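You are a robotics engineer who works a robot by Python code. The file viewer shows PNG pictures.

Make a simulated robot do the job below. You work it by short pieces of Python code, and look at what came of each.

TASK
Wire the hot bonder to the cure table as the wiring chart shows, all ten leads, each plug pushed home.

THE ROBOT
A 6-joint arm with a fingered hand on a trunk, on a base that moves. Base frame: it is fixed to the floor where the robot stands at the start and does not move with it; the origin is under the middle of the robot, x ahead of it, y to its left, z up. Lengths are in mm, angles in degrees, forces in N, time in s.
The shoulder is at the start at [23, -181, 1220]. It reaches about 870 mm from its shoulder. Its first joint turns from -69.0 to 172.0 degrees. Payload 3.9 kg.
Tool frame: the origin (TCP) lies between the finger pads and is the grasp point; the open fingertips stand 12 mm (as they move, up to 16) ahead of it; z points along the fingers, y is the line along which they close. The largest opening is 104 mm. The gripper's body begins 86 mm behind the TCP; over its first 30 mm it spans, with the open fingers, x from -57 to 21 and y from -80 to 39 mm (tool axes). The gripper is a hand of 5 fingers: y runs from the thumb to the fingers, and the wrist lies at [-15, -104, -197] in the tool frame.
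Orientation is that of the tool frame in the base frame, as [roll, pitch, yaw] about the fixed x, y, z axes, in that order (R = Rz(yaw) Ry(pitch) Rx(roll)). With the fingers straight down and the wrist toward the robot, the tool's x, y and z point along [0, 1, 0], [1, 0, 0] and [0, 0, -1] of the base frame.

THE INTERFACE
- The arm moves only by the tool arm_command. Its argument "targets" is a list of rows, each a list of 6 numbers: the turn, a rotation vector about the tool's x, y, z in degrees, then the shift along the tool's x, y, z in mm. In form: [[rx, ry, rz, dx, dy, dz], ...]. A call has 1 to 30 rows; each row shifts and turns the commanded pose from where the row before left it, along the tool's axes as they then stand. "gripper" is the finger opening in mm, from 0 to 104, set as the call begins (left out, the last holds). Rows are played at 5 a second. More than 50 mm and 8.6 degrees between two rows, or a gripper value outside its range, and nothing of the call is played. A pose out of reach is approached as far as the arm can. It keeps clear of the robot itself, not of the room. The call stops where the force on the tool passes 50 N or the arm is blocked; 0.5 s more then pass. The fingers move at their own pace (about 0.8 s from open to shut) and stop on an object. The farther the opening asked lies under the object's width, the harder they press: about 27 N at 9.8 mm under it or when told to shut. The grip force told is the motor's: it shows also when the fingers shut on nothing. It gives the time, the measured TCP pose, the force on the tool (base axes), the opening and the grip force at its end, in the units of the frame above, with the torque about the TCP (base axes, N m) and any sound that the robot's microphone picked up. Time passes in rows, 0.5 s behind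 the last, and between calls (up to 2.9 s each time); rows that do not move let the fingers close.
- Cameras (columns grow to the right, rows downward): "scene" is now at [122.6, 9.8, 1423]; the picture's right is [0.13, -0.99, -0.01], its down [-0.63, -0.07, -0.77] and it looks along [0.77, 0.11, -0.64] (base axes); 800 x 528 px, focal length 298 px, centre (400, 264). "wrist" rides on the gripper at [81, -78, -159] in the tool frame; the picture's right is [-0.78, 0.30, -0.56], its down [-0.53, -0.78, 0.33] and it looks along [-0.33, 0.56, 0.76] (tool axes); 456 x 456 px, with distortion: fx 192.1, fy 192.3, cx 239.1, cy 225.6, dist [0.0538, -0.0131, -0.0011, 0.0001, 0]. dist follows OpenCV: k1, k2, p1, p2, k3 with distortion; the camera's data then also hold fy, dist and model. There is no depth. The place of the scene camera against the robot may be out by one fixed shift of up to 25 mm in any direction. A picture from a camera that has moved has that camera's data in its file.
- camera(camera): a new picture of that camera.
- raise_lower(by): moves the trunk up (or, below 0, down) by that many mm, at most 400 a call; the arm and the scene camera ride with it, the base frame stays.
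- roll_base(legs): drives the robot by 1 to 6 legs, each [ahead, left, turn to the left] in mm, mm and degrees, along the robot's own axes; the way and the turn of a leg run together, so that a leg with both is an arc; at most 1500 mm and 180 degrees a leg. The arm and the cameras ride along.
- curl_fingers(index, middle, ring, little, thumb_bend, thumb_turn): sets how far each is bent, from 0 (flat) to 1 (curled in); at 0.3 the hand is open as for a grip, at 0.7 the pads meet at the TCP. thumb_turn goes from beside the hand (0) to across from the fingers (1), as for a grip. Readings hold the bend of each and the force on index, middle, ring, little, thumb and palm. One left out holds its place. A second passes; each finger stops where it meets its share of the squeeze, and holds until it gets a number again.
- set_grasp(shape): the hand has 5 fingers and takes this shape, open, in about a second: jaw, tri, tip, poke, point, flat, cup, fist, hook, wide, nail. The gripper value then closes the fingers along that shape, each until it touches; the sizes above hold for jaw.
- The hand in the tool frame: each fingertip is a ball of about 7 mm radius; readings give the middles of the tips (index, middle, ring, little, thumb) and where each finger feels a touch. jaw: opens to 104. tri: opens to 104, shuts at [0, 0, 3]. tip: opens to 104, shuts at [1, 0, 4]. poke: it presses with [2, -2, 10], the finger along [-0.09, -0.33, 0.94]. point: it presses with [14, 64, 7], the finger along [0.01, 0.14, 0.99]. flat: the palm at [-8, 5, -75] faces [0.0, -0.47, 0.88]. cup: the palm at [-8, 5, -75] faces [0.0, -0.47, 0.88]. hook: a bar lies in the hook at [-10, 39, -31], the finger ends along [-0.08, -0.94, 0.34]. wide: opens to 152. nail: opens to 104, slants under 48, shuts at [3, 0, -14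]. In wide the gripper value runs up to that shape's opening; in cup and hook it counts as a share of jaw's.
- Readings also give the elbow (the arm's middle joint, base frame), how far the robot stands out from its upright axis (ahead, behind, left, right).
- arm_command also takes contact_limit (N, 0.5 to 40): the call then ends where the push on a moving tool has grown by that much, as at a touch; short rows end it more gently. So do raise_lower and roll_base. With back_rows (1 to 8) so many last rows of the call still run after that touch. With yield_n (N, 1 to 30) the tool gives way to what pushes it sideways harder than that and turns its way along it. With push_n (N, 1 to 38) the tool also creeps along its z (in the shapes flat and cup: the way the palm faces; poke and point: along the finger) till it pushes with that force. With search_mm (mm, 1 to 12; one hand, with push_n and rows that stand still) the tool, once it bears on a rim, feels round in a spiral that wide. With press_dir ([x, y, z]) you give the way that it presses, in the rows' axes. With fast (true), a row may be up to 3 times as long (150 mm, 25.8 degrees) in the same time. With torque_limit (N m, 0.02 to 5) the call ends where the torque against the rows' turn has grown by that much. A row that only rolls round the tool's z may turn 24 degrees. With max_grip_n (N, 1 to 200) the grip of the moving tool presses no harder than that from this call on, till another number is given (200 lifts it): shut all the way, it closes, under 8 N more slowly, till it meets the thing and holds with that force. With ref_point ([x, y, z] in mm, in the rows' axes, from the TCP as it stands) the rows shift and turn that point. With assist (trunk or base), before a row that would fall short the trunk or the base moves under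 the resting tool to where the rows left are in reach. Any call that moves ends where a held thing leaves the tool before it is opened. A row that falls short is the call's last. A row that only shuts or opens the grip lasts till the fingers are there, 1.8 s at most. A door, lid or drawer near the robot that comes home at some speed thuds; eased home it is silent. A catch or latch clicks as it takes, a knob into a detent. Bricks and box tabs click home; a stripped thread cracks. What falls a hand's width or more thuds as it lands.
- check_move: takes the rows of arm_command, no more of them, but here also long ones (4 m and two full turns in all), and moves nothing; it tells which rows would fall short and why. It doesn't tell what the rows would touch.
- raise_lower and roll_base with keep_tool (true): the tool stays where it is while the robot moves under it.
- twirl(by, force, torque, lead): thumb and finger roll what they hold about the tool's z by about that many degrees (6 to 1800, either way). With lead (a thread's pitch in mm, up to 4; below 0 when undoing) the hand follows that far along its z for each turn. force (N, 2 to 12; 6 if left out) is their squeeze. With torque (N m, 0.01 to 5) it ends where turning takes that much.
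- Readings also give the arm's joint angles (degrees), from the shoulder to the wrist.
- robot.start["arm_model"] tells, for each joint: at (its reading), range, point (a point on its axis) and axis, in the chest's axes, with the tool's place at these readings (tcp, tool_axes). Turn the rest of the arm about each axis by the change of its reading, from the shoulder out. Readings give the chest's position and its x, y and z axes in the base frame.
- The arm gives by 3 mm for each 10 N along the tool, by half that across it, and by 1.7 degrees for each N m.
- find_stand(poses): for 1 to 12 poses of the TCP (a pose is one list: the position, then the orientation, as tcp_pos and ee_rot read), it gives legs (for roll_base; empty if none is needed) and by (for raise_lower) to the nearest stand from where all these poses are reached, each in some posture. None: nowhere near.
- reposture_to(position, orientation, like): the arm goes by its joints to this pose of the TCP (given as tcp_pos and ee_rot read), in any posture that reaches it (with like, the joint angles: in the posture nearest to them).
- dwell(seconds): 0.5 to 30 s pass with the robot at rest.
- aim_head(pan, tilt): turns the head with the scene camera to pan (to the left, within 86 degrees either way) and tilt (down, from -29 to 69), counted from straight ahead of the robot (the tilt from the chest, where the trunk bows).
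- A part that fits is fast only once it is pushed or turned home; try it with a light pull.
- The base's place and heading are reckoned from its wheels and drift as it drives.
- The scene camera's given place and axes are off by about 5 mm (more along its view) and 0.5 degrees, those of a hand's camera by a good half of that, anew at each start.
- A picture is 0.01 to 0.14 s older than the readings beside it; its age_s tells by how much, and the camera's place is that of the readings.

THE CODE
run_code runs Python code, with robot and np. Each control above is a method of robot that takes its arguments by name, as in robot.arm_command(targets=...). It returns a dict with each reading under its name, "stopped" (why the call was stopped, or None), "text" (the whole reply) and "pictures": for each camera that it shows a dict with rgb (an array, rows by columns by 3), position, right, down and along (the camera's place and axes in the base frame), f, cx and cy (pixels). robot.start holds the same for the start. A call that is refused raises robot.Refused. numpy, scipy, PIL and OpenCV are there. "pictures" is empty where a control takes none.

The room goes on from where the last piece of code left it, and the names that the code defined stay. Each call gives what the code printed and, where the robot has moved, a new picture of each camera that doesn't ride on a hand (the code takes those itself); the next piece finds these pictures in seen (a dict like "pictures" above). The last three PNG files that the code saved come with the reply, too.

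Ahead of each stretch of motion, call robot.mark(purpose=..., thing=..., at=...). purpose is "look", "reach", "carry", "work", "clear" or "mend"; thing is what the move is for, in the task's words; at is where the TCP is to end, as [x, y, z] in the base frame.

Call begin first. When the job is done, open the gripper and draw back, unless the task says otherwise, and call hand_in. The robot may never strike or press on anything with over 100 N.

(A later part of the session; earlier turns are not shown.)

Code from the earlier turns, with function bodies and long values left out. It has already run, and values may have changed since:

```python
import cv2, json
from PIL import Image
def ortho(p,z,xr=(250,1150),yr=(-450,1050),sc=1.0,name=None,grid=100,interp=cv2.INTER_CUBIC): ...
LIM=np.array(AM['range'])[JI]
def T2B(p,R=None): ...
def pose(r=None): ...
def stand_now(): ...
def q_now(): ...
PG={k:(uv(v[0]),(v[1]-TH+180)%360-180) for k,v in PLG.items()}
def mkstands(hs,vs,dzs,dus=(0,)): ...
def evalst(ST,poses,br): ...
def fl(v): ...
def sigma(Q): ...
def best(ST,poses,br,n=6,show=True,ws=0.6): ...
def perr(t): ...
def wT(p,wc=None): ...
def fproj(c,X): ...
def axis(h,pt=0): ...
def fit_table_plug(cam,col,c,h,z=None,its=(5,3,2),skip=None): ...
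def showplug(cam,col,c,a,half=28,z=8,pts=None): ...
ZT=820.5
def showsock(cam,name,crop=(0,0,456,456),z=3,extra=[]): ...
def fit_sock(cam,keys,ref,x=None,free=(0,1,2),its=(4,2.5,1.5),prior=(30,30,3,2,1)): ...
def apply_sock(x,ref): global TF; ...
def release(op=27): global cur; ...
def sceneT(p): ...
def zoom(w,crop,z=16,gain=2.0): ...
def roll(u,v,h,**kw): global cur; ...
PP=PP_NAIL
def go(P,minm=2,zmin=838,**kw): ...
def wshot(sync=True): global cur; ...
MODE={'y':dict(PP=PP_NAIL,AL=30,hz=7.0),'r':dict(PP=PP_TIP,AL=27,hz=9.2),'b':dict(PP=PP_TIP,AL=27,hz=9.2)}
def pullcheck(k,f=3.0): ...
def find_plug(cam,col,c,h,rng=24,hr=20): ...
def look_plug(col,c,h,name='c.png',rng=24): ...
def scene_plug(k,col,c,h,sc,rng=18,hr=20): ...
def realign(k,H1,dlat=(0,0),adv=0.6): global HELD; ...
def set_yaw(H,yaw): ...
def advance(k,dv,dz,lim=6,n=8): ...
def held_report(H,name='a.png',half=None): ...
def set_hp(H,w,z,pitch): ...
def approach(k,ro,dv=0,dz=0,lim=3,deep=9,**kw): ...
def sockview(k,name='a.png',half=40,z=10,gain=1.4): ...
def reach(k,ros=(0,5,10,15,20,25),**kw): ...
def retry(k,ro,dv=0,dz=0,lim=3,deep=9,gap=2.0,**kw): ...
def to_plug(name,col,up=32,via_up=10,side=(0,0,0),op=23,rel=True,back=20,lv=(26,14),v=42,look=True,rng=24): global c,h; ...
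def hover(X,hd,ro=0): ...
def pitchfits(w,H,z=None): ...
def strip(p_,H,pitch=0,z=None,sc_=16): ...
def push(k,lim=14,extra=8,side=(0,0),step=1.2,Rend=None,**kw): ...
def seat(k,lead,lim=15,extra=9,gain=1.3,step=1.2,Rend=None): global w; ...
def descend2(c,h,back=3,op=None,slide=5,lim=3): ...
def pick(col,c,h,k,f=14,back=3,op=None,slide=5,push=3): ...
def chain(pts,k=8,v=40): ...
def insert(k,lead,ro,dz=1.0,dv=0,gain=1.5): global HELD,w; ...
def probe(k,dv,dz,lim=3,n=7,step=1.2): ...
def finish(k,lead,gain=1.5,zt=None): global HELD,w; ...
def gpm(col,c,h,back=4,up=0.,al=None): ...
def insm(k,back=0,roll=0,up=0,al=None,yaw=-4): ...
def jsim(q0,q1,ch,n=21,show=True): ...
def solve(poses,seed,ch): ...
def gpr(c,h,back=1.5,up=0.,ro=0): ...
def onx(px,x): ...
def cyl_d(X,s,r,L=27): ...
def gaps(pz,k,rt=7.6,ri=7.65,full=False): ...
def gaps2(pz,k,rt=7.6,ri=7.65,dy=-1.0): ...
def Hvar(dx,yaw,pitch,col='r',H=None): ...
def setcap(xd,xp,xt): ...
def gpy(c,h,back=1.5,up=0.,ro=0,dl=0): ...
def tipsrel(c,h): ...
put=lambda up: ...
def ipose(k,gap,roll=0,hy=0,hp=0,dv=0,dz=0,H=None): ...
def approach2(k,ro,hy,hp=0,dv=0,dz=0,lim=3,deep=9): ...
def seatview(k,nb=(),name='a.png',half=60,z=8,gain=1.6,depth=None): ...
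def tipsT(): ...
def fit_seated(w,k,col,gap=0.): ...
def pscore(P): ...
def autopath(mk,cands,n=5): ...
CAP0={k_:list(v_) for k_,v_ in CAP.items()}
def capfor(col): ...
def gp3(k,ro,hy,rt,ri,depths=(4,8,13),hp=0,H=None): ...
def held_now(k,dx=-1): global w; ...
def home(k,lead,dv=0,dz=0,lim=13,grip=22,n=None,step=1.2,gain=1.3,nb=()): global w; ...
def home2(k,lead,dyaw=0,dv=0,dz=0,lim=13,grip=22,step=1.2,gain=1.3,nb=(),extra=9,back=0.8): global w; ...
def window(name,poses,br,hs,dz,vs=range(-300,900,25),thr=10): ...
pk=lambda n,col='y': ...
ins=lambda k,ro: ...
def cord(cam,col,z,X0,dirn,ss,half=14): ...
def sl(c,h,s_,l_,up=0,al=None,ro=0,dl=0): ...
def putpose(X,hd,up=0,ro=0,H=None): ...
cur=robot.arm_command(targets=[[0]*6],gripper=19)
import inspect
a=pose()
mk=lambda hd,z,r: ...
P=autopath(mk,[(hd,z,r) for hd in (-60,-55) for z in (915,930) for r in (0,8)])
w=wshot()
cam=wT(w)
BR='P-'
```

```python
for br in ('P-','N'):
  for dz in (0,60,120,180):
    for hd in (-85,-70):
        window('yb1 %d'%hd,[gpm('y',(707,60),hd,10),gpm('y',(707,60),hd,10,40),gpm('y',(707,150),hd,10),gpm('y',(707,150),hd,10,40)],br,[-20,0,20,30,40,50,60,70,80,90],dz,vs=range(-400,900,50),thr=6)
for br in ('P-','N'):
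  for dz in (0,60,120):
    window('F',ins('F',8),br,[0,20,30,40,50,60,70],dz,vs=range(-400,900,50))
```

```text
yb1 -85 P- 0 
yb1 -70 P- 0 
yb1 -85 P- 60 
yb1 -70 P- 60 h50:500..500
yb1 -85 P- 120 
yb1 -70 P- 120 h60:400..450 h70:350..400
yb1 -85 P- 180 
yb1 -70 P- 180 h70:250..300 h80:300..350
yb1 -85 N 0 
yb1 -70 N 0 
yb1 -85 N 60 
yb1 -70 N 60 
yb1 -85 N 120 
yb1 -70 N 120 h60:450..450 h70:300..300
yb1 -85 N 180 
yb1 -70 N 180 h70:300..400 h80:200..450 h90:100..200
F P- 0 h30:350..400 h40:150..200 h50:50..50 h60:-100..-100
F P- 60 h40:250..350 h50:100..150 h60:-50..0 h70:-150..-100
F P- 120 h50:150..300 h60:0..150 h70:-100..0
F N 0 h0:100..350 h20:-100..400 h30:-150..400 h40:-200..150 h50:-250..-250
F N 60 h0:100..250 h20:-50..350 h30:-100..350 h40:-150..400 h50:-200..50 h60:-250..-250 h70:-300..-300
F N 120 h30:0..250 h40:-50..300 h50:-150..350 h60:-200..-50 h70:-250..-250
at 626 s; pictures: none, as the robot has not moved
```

```python
s0=stand_now()
for X in [(720,170),(740,150),(720,130),(740,110),(720,90)]:
    row=[]
    for z in (40,60):
        for hd in (-35,-50,-65):
            M,QQ,CL=evalst([s0],[hover([X[0],X[1],ZT+z],hd)],'P-');row.append(f'z{z} h{hd}: {M[0,0]:.0f}/{sigma(QQ[0])[0]:.0f}')
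    print(X,' | '.join(row))
```

```text
(720, 170) z40 h-35: 11/33 | z40 h-50: 21/40 | z40 h-65: 25/41 | z60 h-35: -99/0 | z60 h-50: 10/22 | z60 h-65: 23/33
(740, 150) z40 h-35: 11/34 | z40 h-50: 23/40 | z40 h-65: 25/39 | z60 h-35: -99/0 | z60 h-50: 12/26 | z60 h-65: 27/34
(720, 130) z40 h-35: -0/23 | z40 h-50: 12/35 | z40 h-65: 24/38 | z60 h-35: -99/0 | z60 h-50: -99/0 | z60 h-65: 13/28
(740, 110) z40 h-35: 2/29 | z40 h-50: 15/37 | z40 h-65: 22/37 | z60 h-35: -99/0 | z60 h-50: 2/19 | z60 h-65: 20/32
(720, 90) z40 h-35: -10/18 | z40 h-50: 5/33 | z40 h-65: 18/37 | z60 h-35: -99/0 | z60 h-50: -99/0 | z60 h-65: 7/27
at 626 s; pictures: none, as the robot has not moved
```

```python
a=pose()
mk=lambda hd,z,r,h1,u1: chain([a,(a[0]+[-6,0,12],a[1]),(a[0]+[-18,0,28],a[1]),hover([u1,255,z],h1,r),hover([728,150,ZT+58],hd)],k=6)
P=autopath(mk,[(hd,z,r,h1,u1) for hd in (-62,-66) for z in (888,895) for r in (0,-8) for h1 in (-25,-40) for u1 in (770,795)])
robot.mark(purpose='reach',thing='other plug of the T4 lead',at=fl(T2B(P[-1][0])))
print([np.round(p+R@PP).tolist() for p,R in P])
if go(P):
    w=wshot();cam=wT(w)
    Image.fromarray(cv2.resize(np.clip(w['rgb']*1.2,0,255).astype(np.uint8),None,fx=2.5,fy=2.5,interpolation=cv2.INTER_CUBIC)).save('a.png')
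    ortho(cam,ZT+4,(580,860),(-100,320),3.5,'b.png',grid=20)
```

```text
(-62, 888, 0, -25, 770) 11 [17.0, 65.0, 54.0, 28.0, 30.0, 158.0] sg 30 cl 32 err 0.0 step 7
(-62, 888, 0, -25, 795) 11 [17.0, 66.0, 54.0, 28.0, 29.0, 158.0] sg 30 cl 32 err 0.0 step 7
(-62, 888, 0, -40, 770) 11 [17.0, 66.0, 54.0, 28.0, 21.0, 158.0] sg 30 cl 32 err 0.0 step 10
(-62, 888, 0, -40, 795) 11 [17.0, 67.0, 54.0, 29.0, 20.0, 158.0] sg 30 cl 26 err 0.0 step 11
(-62, 888, -8, -25, 770) 11 [17.0, 68.0, 54.0, 28.0, 17.0, 158.0] sg 30 cl 32 err 0.0 step 9
[[831.0, 291.0, 887.0], [812.0, 284.0, 896.0], [798.0, 274.0, 893.0], [784.0, 265.0, 891.0], [771.0, 253.0, 888.0], [761.0, 234.0, 886.0], [753.0, 213.0, 884.0], [745.0, 192.0, 882.0], [736.0, 171.0, 880.0], [730.0, 156.0, 879.0], [728.0, 150.0, 878.0]]
{'n': 11, 'err': np.float64(0.0), 'margin': [17.0, 65.0, 54.0, 28.0, 30.0, 158.0], 'clear': 32, 'sigma': 30, 'step': 7, 'zmin': 864, 'qend': [-49.0, 75.0, 56.0, -94.0, 82.0, 14.0]}
at 630 s; pictures: scene, a.png, b.png
```

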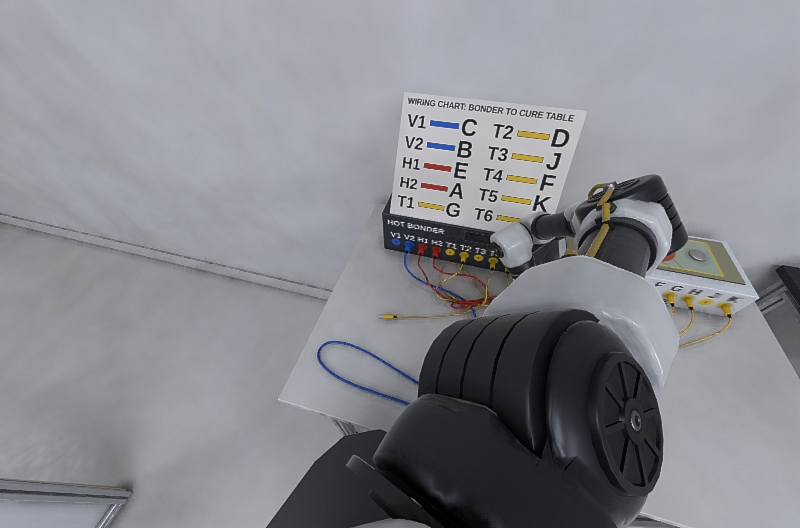

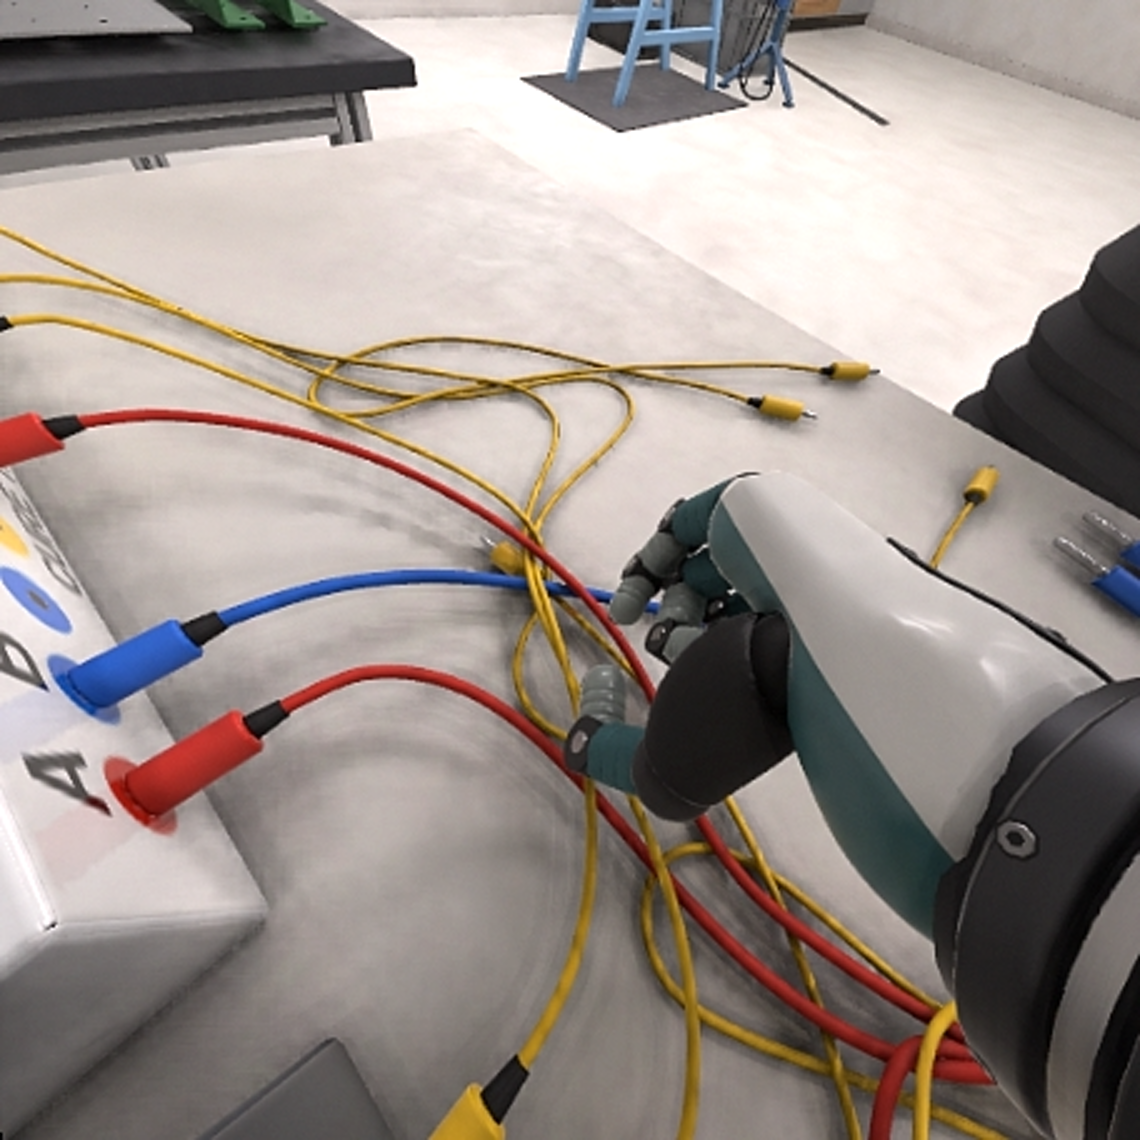

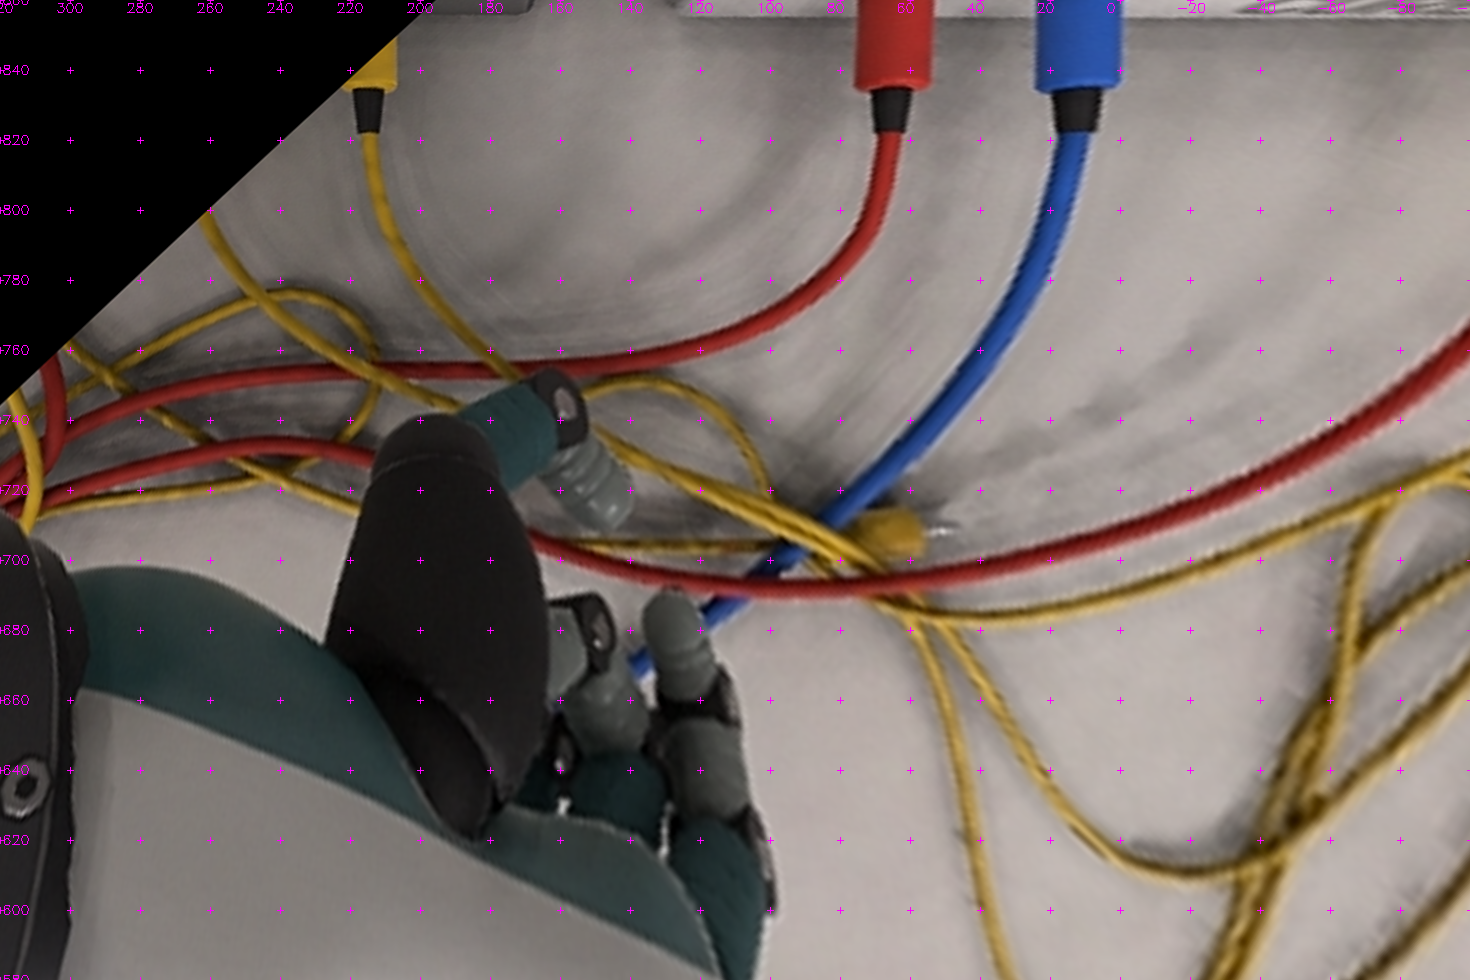

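```python
W_A=w;camA=cam;print(cam['position'].round(1))
m=fproj(cam,np.array([[707,90,ZT+6]]))[0].astype(int);crop=(m[0]-45,m[1]-45,m[0]+45,m[1]+55)
Image.fromarray(zoom(w,crop,13,1.2)).save('a.png')
print(a[0]+a[1]@np.array([81,-78,-159]))
print(CAP0)
print(np.array(cur['fingertips']))
```

```text
[ 795.5  181.  1038.3]
[ 839.72  369.53 1033.88]
{'i': [((2.3, 9.9, -14.3), (np.float64(4.0), np.float64(22.20425474463022), np.float64(-21.59979919260951)), 7.5), ((np.float64(4.0), np.float64(22.20425474463022), np.float64(-21.59979919260951)), (np.float64(6.0), np.float64(37.660275014262936), np.float64(-38.73287778087959)), 8.3), ((np.float64(6.0), np.float64(37.660275014262936), np.float64(-38.73287778087959)), (6, 36, -78), 9)], 't': [((1.1, -13.2, -14.8), (np.float64(-1.0), np.float64(-32.460998324771914), np.float64(-22.29950654914998)), 8), ((np.float64(-1.0), np.float64(-32.460998324771914), np.float64(-22.29950654914998)), (np.float64(0.0), np.float64(-46.13421714413338), np.float64(-64.56245894386416)), 9.5)]}
[[  2.2  16.8 -12.6]
 [ -9.3  -4.4 -48.4]
 [-24.5  -7.7 -54.7]
 [-37.1  -8.5 -61.7]
 [  1.9 -17.2 -14.9]]
at 630 s; pictures: a.png
```

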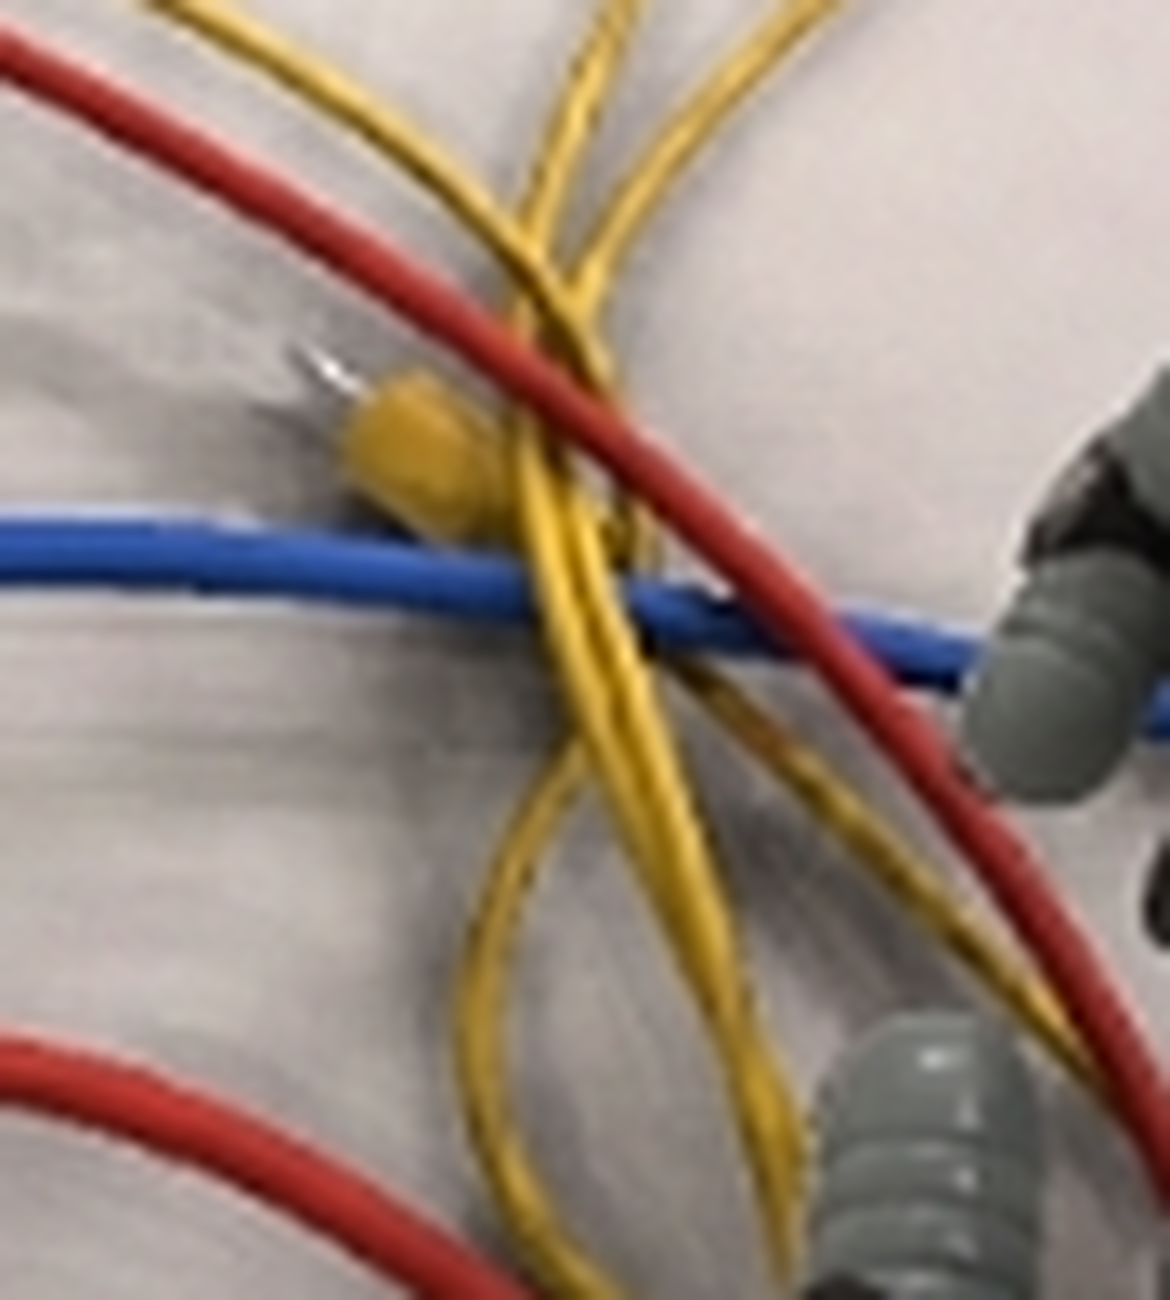

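```python
def bp(cam,uv,z):
    from scipy.optimize import least_squares
    r=least_squares(lambda x:fproj(cam,np.array([[x[0],x[1],z]]))[0]-uv,[700,100]);return r.x
o=np.array(crop[:2])
for nm,px in (('tip',(295,350)),('pin',(330,372)),('pinbase',(355,392))):
    print(nm,bp(cam,o+np.array(px)/13-0.5,ZT+6.3).round(1))
for nm,px in (('c1',(700,680)),('c2',(900,890)),('c3',(1080,1070))):
    print(nm,bp(cam,o+np.array(px)/13-0.5,ZT+3).round(1))
c,h,e,fr=fit_table_plug(cam,'y',np.array([708,72,0.]),-84,its=(2,1.5,1.2));print(c,h,e,fr)
Image.fromarray(showplug(cam,'y',c,axis(h),30,16)).save('a.png')
```

```text
tip [710.5  47.9]
pin [709.6  52.3]
pinbase [709.2  55.8]
c1 [703.9 102.1]
c2 [704.8 131. ]
c3 [705.  154.6]
[707.78  74.43 826.8 ] -82.10029294538828 0.16832388249306973 0.6290322580645161
at 630 s; pictures: a.png
```

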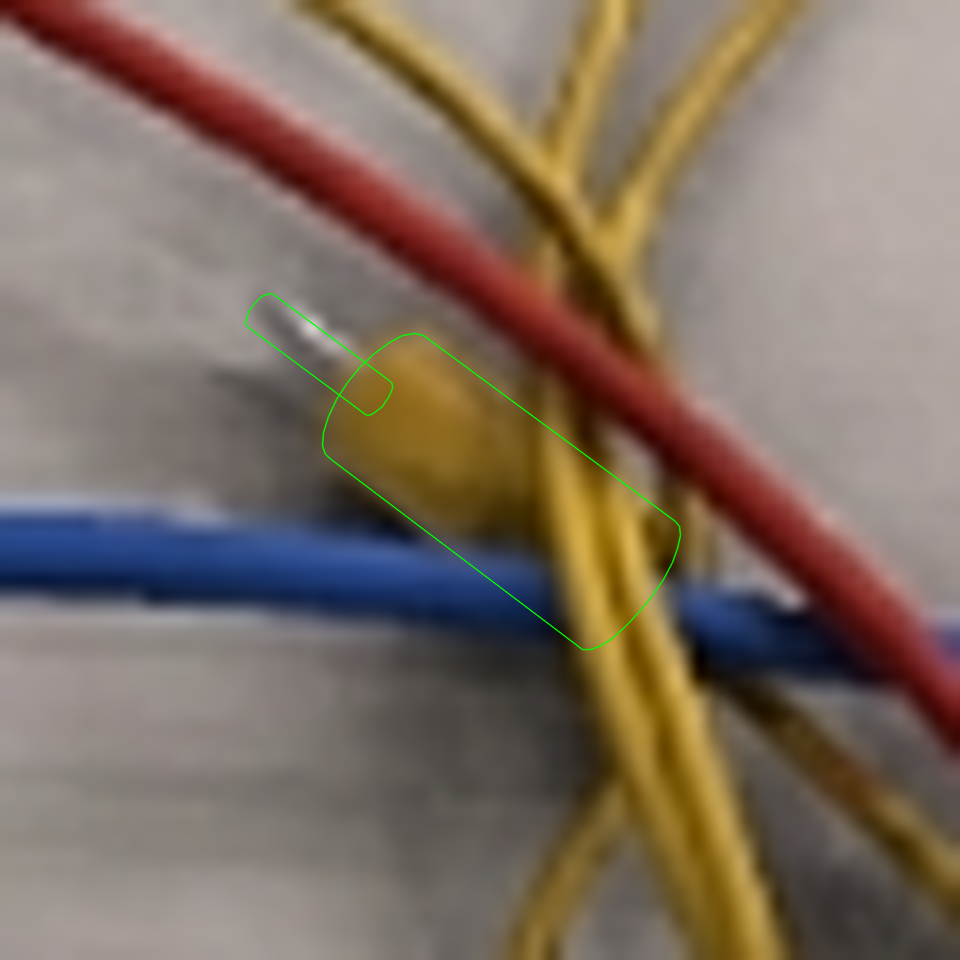

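```python
YB=(c.copy(),h)
for X in [(745,18,45),(742,18,22),(725,35,9),(711,52,7),(760,5,7),(745,20,7),(745,20,50)]:
    row=[]
    for hd in (-45,-55,-65,-72,-78):
        M,QQ,CL=evalst([s0],[hover([X[0],X[1],ZT+X[2]],hd)],'P-');row.append(f'h{hd}: {M[0,0]:.0f}/{sigma(QQ[0])[0]:.0f}/{CL[0,0]:.0f}')
    print(X,' | '.join(row),QQ[0,0].round())
print(LIM)
```

```text
(745, 18, 45) h-45: 1/37/62 | h-55: 12/37/48 | h-65: 9/30/24 | h-72: -5/17/9 | h-78: -99/0/-5 [0. 0. 0. 0. 0. 0.]
(742, 18, 22) h-45: 12/46/51 | h-55: 16/39/38 | h-65: 1/25/16 | h-72: -99/0/-5 | h-78: -99/0/-5 [0. 0. 0. 0. 0. 0.]
(725, 35, 9) h-45: 13/50/43 | h-55: 21/44/37 | h-65: 10/34/26 | h-72: -3/21/14 | h-78: -99/0/-5 [0. 0. 0. 0. 0. 0.]
(711, 52, 7) h-45: 11/51/41 | h-55: 18/48/39 | h-65: 18/41/29 | h-72: 9/33/23 | h-78: -1/23/15 [ -25.   60.   19. -109.   85.   -2.]
(760, 5, 7) h-45: 12/40/41 | h-55: -5/20/21 | h-65: -99/0/-5 | h-72: -99/0/-5 | h-78: -99/0/-5 [0. 0. 0. 0. 0. 0.]
(745, 20, 7) h-45: 19/47/41 | h-55: 10/36/30 | h-65: -14/7/9 | h-72: -99/0/-5 | h-78: -99/0/-5 [0. 0. 0. 0. 0. 0.]
(745, 20, 50) h-45: -2/34/64 | h-55: 10/35/50 | h-65: 11/30/27 | h-72: -1/20/13 | h-78: -99/0/-5 [0. 0. 0. 0. 0. 0.]
[[ -66.  170.]
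 [ -23.  147.]
 [   2.  144.]
 [-164.  164.]
 [-115.  115.]
 [-172.  172.]]
at 630 s; pictures: none, as the robot has not moved
```

```python
hv=lambda u,v,z,hd:hover([u,v,ZT+z],hd)
PS=[hv(745,22,45,-62),hv(742,18,12,-62),hv(711,52,7,-73),hv(762,5,7,-48),hv(745,20,7,-48),hv(745,20,50,-48)]
ST=mkstands([45,50,55,60,65,70,75,80],range(50,520,25),[120])
best(ST,PS,'P-',n=5);print()
ST=mkstands([45,50,55,60,65,70,75,80],range(50,520,25),[80,120,150,180])
best(ST,PS,'P-',n=5);print()
best(ST,PS+ins('F',8),'P-',n=5);print()
window('F',ins('F',8),'P-',[50,55,60,65,70,75],150)
window('F',ins('F',8),'P-',[50,55,60,65,70,75],180)
```

```text
[133.0, 300.0, 65.0, 120.0] m [23, 18, 19, 23, 30, 28] cl [33, 19, 14, 30, 31, 52] sg [41, 41, 43, 47, 51, 40] [[-24, 66, 46, -119, 92, 5], [-16, 61, 38, -128, 91, 1], [-14, 59, 39, -124, 96, 12], [-21, 62, 43, -131, 84, -5], [-25, 62, 50, -129, 85, 0], [-38, 72, 58, -114, 84, 6]]
[133.0, 275.0, 65.0, 120.0] m [20, 20, 16, 25, 26, 27] cl [32, 18, 12, 29, 29, 51] sg [43, 43, 45, 49, 53, 43] [[-20, 65, 47, -122, 95, 7], [-13, 60, 40, -130, 93, 3], [-10, 58, 41, -127, 99, 14], [-18, 61, 45, -134, 87, -3], [-21, 61, 51, -132, 89, 2], [-33, 70, 60, -119, 88, 7]]
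[133.0, 325.0, 65.0, 120.0] m [24, 16, 18, 20, 28, 23] cl [34, 20, 16, 31, 33, 54] sg [39, 39, 41, 45, 50, 38] [[-27, 67, 44, -116, 89, 3], [-18, 61, 36, -126, 88, -1], [-17, 60, 38, -121, 94, 10], [-23, 62, 40, -129, 80, -7], [-28, 63, 48, -126, 82, -1], [-43, 73, 57, -110, 79, 4]]
[127.0, 300.0, 60.0, 120.0] m [17, 15, 15, 20, 22, 23] cl [33, 21, 17, 32, 36, 58] sg [44, 39, 41, 46, 53, 49] [[-8, 62, 43, -135, 98, 1], [-2, 57, 35, -142, 94, -3], [0, 55, 36, -138, 100, 8], [-7, 58, 40, -144, 88, -9], [-12, 59, 48, -142, 90, -4], [-21, 67, 57, -130, 92, 0]]
[133.0, 250.0, 65.0, 120.0] m [16, 19, 14, 25, 23, 23] cl [31, 17, 11, 28, 28, 50] sg [45, 45, 46, 50, 55, 47] [[-15, 64, 48, -126, 99, 8], [-9, 59, 41, -133, 96, 5], [-6, 56, 41, -130, 101, 15], [-14, 60, 46, -137, 90, -2], [-17, 60, 52, -135, 92, 2], [-27, 68, 61, -123, 92, 7]]

[133.0, 300.0, 65.0, 120.0] m [23, 18, 19, 23, 30, 28] cl [33, 19, 14, 30, 31, 52] sg [41, 41, 43, 47, 51, 40] [[-24, 66, 46, -119, 92, 5], [-16, 61, 38, -128, 91, 1], [-14, 59, 39, -124, 96, 12], [-21, 62, 43, -131, 84, -5], [-25, 62, 50, -129, 85, 0], [-38, 72, 58, -114, 84, 6]]
[133.0, 275.0, 65.0, 120.0] m [20, 20, 16, 25, 26, 27] cl [32, 18, 12, 29, 29, 51] sg [43, 43, 45, 49, 53, 43] [[-20, 65, 47, -122, 95, 7], [-13, 60, 40, -130, 93, 3], [-10, 58, 41, -127, 99, 14], [-18, 61, 45, -134, 87, -3], [-21, 61, 51, -132, 89, 2], [-33, 70, 60, -119, 88, 7]]
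[133.0, 325.0, 65.0, 120.0] m [24, 16, 18, 20, 28, 23] cl [34, 20, 16, 31, 33, 54] sg [39, 39, 41, 45, 50, 38] [[-27, 67, 44, -116, 89, 3], [-18, 61, 36, -126, 88, -1], [-17, 60, 38, -121, 94, 10], [-23, 62, 40, -129, 80, -7], [-28, 63, 48, -126, 82, -1], [-43, 73, 57, -110, 79, 4]]
[140.0, 250.0, 70.0, 150.0] m [23, 15, 16, 20, 27, 29] cl [31, 17, 11, 28, 27, 49] sg [45, 41, 42, 48, 54, 49] [[-23, 62, 44, -119, 92, 9], [-14, 57, 35, -128, 89, 5], [-12, 55, 36, -124, 94, 15], [-19, 58, 40, -133, 83, -1], [-22, 58, 47, -131, 85, 4], [-34, 66, 57, -118, 86, 9]]
[140.0, 225.0, 70.0, 150.0] m [20, 16, 16, 21, 27, 26] cl [30, 17, 10, 27, 26, 48] sg [46, 43, 43, 49, 55, 51] [[-18, 61, 45, -123, 95, 10], [-11, 56, 36, -131, 92, 6], [-8, 54, 36, -127, 97, 16], [-16, 57, 41, -135, 86, 0], [-18, 57, 48, -134, 88, 4], [-29, 65, 58, -122, 89, 10]]

[133.0, 175.0, 65.0, 150.0] m [11, 11, 9, 10, 12, 13, 22, 8] cl [32, 18, 12, 29, 31, 53, 35, 72] sg [47, 36, 35, 46, 54, 59, 54, 49] [[4, 54, 41, -144, 104, 7], [10, 50, 31, -151, 98, 4], [13, 47, 29, -147, 102, 14], [4, 50, 38, -154, 94, -3], [1, 50, 44, -152, 97, 1], [-6, 56, 55, -144, 102, 5], [-44, 71, 51, -123, 45, -28], [-58, 76, 62, -122, 42, -12]]
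[123.0, 300.0, 55.0, 120.0] m [13, 8, 12, 7, 10, 16, 13, 15] cl [32, 23, 19, 34, 41, 61, 35, 72] sg [44, 35, 37, 44, 53, 55, 39, 42] [[6, 57, 40, -150, 102, -4], [12, 53, 31, -156, 96, -6], [12, 51, 32, -151, 102, 4], [5, 54, 37, -157, 90, -14], [0, 54, 46, -154, 94, -9], [-7, 61, 55, -145, 99, -6], [-28, 69, 33, -118, 40, -58], [-51, 76, 48, -112, 35, -39]]
[133.0, 150.0, 65.0, 150.0] m [9, 9, 6, 6, 8, 10, 25, 12] cl [32, 17, 12, 29, 30, 53, 35, 72] sg [47, 34, 31, 45, 53, 61, 55, 49] [[8, 52, 40, -148, 106, 8], [14, 48, 29, -155, 99, 5], [17, 45, 26, -151, 102, 14], [8, 49, 37, -158, 95, -3], [5, 48, 43, -156, 99, 1], [-1, 54, 55, -148, 105, 4], [-41, 71, 53, -126, 49, -25], [-54, 76, 65, -125, 47, -10]]
[133.0, 200.0, 65.0, 150.0] m [13, 11, 10, 13, 15, 16, 20, 6] cl [32, 18, 13, 29, 31, 53, 35, 72] sg [47, 37, 37, 46, 54, 58, 51, 49] [[0, 56, 41, -141, 102, 7], [6, 51, 31, -148, 96, 3], [9, 49, 30, -144, 101, 13], [0, 52, 38, -151, 92, -4], [-3, 52, 45, -149, 95, 0], [-11, 58, 56, -140, 99, 5], [-46, 70, 47, -119, 41, -31], [-60, 75, 60, -120, 38, -14]]
[120.0, 350.0, 50.0, 80.0] m [11, 10, 9, 9, 13, 16, 9, 6] cl [31, 23, 20, 36, 41, 63, 35, 72] sg [45, 42, 45, 48, 54, 50, 32, 19] [[6, 61, 45, -149, 104, -8], [10, 57, 38, -154, 100, -10], [10, 55, 40, -150, 106, 2], [4, 59, 44, -155, 93, -17], [-1, 59, 51, -151, 96, -13], [-8, 66, 59, -142, 99, -9], [-24, 72, 29, -113, 40, -70], [-60, 83, 45, -94, 29, -51]]

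F P- 150 h50:175..250 h55:100..250 h60:50..275 h65:-25..150 h70:-100..75 h75:-150..0
F P- 180 h55:150..225 h60:75..225 h65:0..225 h70:-50..175 h75:-125..75
at 630 s; pictures: none, as the robot has not moved
```

```python
ST=mkstands([53,55,56,57,58,59,60,62],range(180,360,10),[120])
best(ST,PS+ins('F',8)+[hv(728,150,58,-62)],'P-',n=6);print()
import types
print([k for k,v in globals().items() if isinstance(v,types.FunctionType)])
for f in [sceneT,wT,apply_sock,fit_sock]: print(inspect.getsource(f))
```

```text
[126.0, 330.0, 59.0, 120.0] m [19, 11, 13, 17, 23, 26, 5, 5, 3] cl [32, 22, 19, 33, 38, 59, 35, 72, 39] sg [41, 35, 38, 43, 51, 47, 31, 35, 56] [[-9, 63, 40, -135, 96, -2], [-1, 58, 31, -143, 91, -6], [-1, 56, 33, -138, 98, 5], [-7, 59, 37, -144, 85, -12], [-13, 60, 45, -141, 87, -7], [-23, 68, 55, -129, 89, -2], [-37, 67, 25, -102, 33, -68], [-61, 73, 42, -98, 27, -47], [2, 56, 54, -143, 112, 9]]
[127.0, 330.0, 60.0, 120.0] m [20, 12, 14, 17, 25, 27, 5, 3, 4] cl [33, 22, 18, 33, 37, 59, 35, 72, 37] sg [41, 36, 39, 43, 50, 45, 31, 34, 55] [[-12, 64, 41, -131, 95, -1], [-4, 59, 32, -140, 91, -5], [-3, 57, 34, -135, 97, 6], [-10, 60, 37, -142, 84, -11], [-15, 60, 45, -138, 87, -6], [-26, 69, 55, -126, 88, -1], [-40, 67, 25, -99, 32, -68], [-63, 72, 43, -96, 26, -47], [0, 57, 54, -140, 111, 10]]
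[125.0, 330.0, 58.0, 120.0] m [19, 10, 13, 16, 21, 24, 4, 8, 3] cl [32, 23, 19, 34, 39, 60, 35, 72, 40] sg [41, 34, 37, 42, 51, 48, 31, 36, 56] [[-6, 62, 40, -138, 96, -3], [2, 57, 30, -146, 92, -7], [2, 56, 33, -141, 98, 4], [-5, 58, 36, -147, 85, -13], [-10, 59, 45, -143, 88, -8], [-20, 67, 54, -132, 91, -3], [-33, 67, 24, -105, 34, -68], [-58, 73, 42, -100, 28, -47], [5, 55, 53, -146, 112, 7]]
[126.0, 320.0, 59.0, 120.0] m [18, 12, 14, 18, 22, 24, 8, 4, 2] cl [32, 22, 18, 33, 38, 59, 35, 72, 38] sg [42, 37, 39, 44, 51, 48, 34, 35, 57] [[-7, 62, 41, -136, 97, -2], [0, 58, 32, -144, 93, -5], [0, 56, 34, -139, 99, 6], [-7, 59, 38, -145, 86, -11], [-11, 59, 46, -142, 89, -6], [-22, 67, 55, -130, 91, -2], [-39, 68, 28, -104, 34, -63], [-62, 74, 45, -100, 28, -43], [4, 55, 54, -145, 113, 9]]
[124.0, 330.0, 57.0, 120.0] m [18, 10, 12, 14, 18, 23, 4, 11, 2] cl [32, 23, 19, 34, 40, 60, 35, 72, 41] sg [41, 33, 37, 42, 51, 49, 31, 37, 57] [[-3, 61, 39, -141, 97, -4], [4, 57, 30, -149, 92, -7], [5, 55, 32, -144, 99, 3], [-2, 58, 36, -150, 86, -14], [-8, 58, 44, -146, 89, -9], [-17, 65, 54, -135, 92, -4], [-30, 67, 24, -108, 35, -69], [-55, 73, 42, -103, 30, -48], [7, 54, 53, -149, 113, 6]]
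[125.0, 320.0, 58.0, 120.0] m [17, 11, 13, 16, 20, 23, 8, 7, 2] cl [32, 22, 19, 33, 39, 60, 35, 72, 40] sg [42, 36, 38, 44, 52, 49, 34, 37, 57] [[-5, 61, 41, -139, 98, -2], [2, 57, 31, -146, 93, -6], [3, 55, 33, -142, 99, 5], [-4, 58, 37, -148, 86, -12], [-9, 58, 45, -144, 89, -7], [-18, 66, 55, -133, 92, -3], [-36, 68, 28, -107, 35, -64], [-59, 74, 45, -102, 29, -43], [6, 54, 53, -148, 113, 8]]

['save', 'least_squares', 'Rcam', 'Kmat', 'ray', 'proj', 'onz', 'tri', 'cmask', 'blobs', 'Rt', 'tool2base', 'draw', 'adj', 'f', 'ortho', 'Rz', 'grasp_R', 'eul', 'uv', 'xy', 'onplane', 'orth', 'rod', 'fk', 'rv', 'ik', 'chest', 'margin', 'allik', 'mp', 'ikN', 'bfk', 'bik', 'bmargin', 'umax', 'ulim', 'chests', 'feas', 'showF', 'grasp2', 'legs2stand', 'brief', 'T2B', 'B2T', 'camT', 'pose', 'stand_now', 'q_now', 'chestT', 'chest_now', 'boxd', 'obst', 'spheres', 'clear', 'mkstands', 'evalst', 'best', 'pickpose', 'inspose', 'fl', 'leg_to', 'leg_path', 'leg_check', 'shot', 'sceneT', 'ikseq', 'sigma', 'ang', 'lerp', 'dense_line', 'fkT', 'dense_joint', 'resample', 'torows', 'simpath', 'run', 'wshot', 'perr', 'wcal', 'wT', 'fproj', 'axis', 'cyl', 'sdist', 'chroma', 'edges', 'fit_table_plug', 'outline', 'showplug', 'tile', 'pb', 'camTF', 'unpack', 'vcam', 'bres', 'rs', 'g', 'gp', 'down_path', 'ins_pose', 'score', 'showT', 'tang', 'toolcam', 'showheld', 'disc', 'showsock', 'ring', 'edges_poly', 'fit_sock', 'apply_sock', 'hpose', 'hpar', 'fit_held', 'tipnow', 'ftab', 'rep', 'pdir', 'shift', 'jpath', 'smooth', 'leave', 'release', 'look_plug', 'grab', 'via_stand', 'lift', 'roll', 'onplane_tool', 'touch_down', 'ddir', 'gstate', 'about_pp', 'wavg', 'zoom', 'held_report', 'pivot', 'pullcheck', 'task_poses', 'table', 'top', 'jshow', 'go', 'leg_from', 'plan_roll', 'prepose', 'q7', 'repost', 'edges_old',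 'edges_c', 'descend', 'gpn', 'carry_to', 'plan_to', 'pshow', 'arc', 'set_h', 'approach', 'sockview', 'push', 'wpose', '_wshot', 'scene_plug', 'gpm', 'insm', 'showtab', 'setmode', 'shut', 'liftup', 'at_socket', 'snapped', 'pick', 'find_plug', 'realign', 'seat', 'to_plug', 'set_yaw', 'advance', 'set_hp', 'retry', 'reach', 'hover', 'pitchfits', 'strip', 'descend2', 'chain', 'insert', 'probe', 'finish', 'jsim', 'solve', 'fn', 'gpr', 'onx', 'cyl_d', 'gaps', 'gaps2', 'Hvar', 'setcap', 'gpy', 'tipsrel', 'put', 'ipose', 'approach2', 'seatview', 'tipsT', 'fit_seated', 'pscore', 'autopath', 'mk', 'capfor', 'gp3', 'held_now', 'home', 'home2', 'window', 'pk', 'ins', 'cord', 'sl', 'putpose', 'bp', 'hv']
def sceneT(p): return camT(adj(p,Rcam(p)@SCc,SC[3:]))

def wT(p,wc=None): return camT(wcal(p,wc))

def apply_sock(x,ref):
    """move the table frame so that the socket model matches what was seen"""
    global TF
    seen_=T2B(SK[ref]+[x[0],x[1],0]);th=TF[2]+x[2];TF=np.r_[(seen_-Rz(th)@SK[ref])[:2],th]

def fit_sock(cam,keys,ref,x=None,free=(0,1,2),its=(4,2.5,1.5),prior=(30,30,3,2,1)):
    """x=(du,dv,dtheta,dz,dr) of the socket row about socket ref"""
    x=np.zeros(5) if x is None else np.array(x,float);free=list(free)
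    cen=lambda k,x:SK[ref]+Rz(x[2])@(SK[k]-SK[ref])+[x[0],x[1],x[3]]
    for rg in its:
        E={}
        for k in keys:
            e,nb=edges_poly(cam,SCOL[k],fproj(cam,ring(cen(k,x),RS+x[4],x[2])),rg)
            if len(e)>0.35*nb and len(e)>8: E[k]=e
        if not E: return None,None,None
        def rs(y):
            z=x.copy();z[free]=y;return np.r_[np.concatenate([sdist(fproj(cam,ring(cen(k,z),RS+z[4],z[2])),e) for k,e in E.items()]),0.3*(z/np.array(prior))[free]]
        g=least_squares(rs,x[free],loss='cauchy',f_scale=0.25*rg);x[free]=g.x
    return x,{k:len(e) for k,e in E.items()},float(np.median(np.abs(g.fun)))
at 630 s; pictures: none, as the robot has not moved
```

```python
r_=best(ST,PS+ins('F',8),'P-',n=4)
tgt=hv(742,30,52,-60)
P=chain([pose(),tgt],k=4)
robot.mark(purpose='reach',thing='other plug of the T4 lead',at=fl(T2B(P[-1][0])))
if go(P):
    w=wshot();W_B=w;camB=cam=wT(w);print(cam['position'].round())
    Image.fromarray(cv2.resize(np.clip(w['rgb']*1.2,0,255).astype(np.uint8),None,fx=2.5,fy=2.5,interpolation=cv2.INTER_CUBIC)).save('a.png')
    ortho(cam,ZT+4,(580,860),(-160,260),3.5,'b.png',grid=20)
```

```text
[123.0, 310.0, 56.0, 120.0] m [15, 11, 12, 10, 13, 19, 10, 12] cl [32, 23, 19, 34, 40, 61, 35, 72] sg [44, 35, 37, 44, 53, 53, 37, 41] [[2, 59, 40, -146, 100, -4], [8, 55, 31, -153, 95, -6], [9, 53, 32, -148, 101, 4], [2, 56, 37, -154, 89, -13], [-3, 56, 45, -151, 92, -9], [-11, 63, 55, -141, 96, -5], [-31, 69, 30, -114, 38, -61], [-54, 75, 46, -108, 32, -41]]
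[123.0, 300.0, 56.0, 120.0] m [14, 11, 13, 9, 12, 17, 13, 11] cl [32, 22, 19, 33, 40, 60, 35, 72] sg [44, 36, 38, 45, 53, 54, 39, 41] [[3, 58, 41, -147, 101, -3], [9, 54, 32, -153, 96, -6], [10, 52, 33, -149, 102, 5], [3, 55, 38, -155, 90, -13], [-2, 55, 46, -152, 93, -8], [-10, 62, 56, -142, 98, -4], [-32, 69, 33, -116, 39, -57], [-55, 76, 48, -110, 33, -38]]
[124.0, 310.0, 57.0, 120.0] m [15, 12, 13, 13, 16, 20, 11, 9] cl [32, 22, 19, 33, 39, 60, 35, 72] sg [44, 36, 38, 44, 53, 51, 37, 39] [[-1, 60, 41, -143, 100, -3], [6, 56, 32, -150, 94, -6], [6, 54, 33, -145, 101, 5], [-1, 57, 38, -151, 88, -13], [-5, 57, 46, -148, 91, -8], [-14, 64, 55, -138, 95, -4], [-34, 69, 31, -111, 37, -60], [-57, 75, 46, -106, 31, -40]]
[123.0, 290.0, 56.0, 120.0] m [13, 10, 12, 8, 11, 16, 16, 11] cl [32, 22, 18, 33, 39, 60, 35, 72] sg [45, 37, 39, 46, 54, 55, 41, 41] [[4, 58, 42, -148, 102, -2], [10, 54, 32, -154, 97, -5], [11, 51, 33, -150, 103, 6], [4, 55, 39, -156, 91, -12], [-1, 55, 46, -153, 94, -8], [-8, 61, 56, -143, 99, -4], [-32, 70, 36, -117, 40, -54], [-55, 77, 50, -111, 34, -35]]
{'n': 5, 'err': np.float64(0.0), 'margin': [10.0, 72.0, 39.0, 72.0, 35.0, 160.0], 'clear': 34, 'sigma': 30, 'step': 5, 'zmin': 858, 'qend': [-54.0, 70.0, 41.0, -92.0, 73.0, -4.0]}
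[ 812.   67. 1033.]
at 632 s; pictures: scene, a.png, b.png
```

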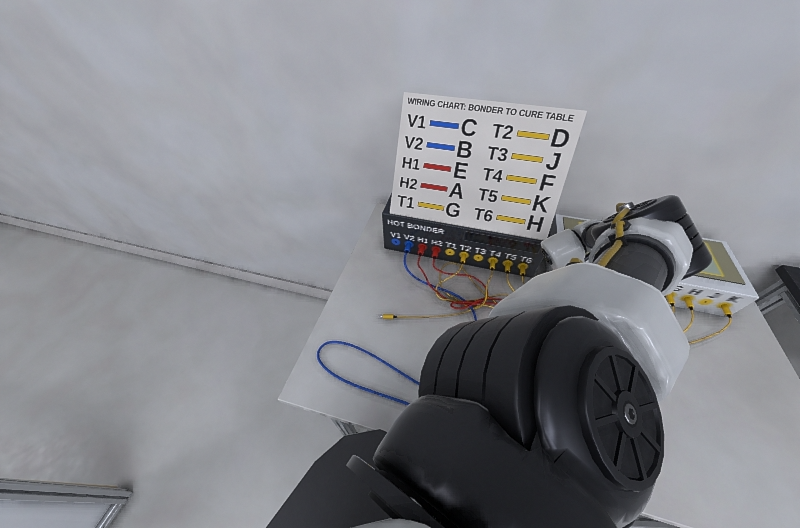

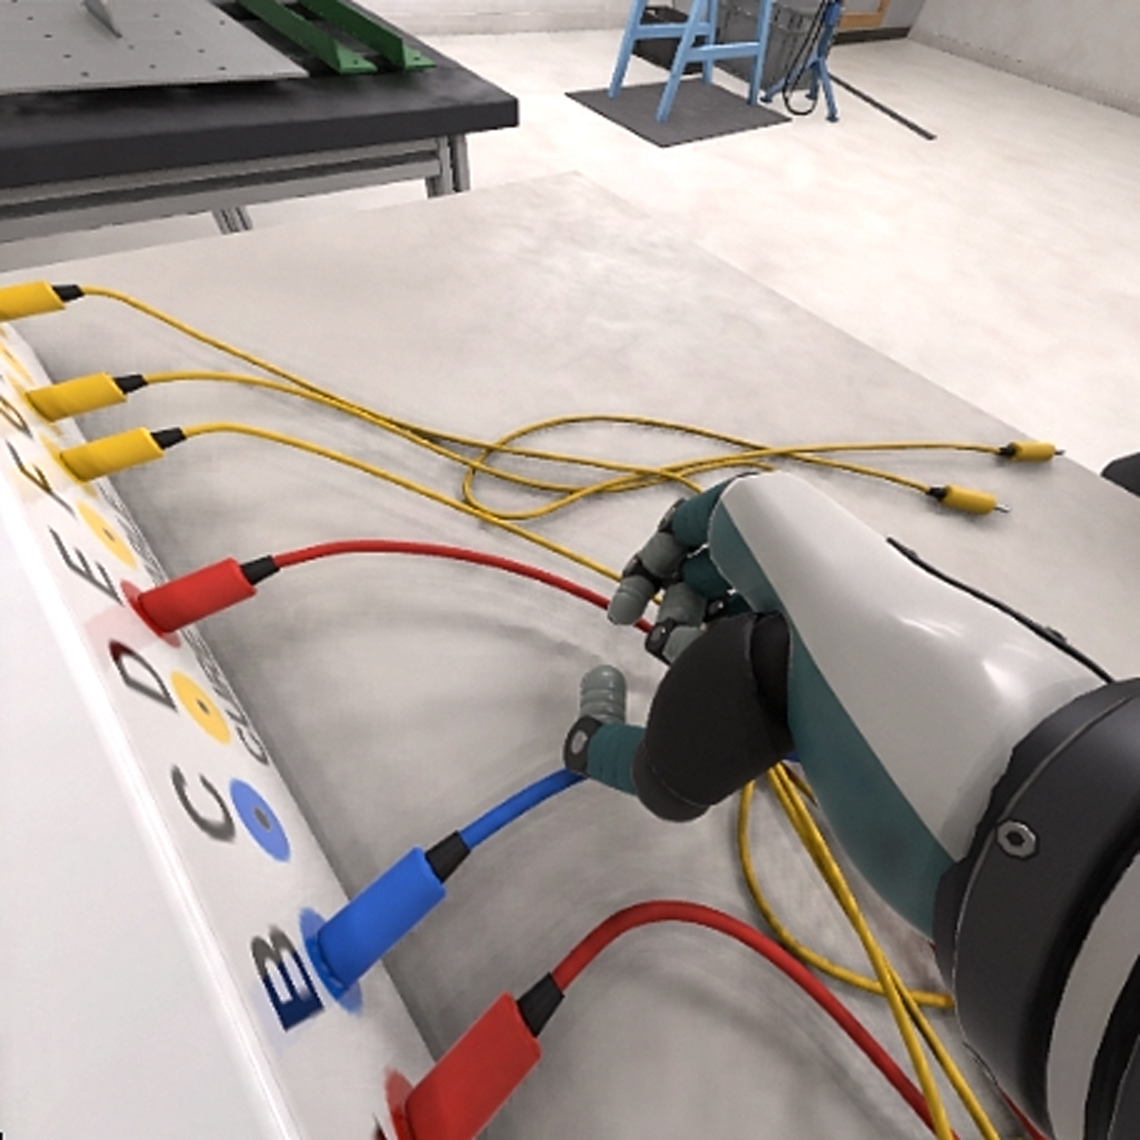

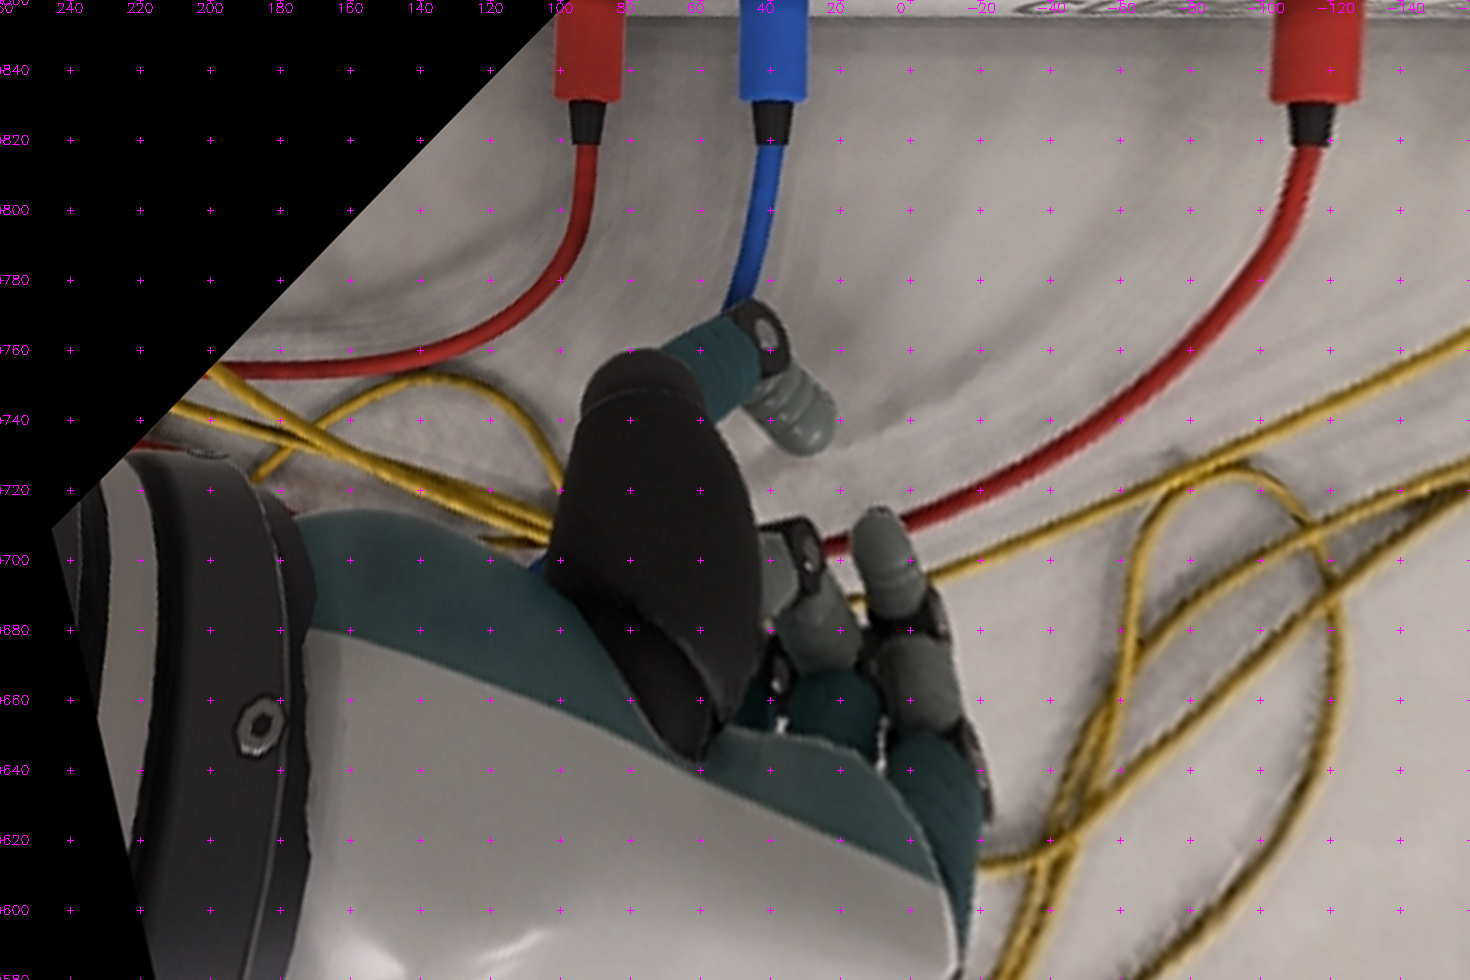

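```python
xs0=fit_sock(camB,['C','D','F'],'C',its=(8,4,2.5,1.5));print('before',xs0)
robot.mark(purpose='reach',thing='other plug of the T4 lead',at=fl(T2B(pose()[0])))
p0=pose()
roll(121,305,56.3,keep_tool=True)
print(perr(p0),q_now().round())
w=wshot();cam=wT(w);xs=fit_sock(cam,['C','D','F'],'C',its=(12,8,4,2.5,1.5));print(xs)
showsock(cam,'b.png',z=2)
```

```text
before (array([-1.65,  1.12, -0.07,  0.  ,  0.  ]), {'C': 87, 'D': 79, 'F': 73}, 0.08922829738942539)
legs [[-91.176, -33.424, -13.602]] excess -0.3 clear 45
stand [122. 303.  56. 120.]
(array([-0.4, -0.4,  0.7]), array([ 0.4,  0.2, -0.4])) [  -3.   61.   47. -141.  102.   -1.]
(array([-1.67,  0.26, -0.25,  0.  ,  0.  ]), {'C': 87, 'D': 80, 'F': 74}, 0.08599940080636514)
at 634 s; pictures: scene, b.png
```

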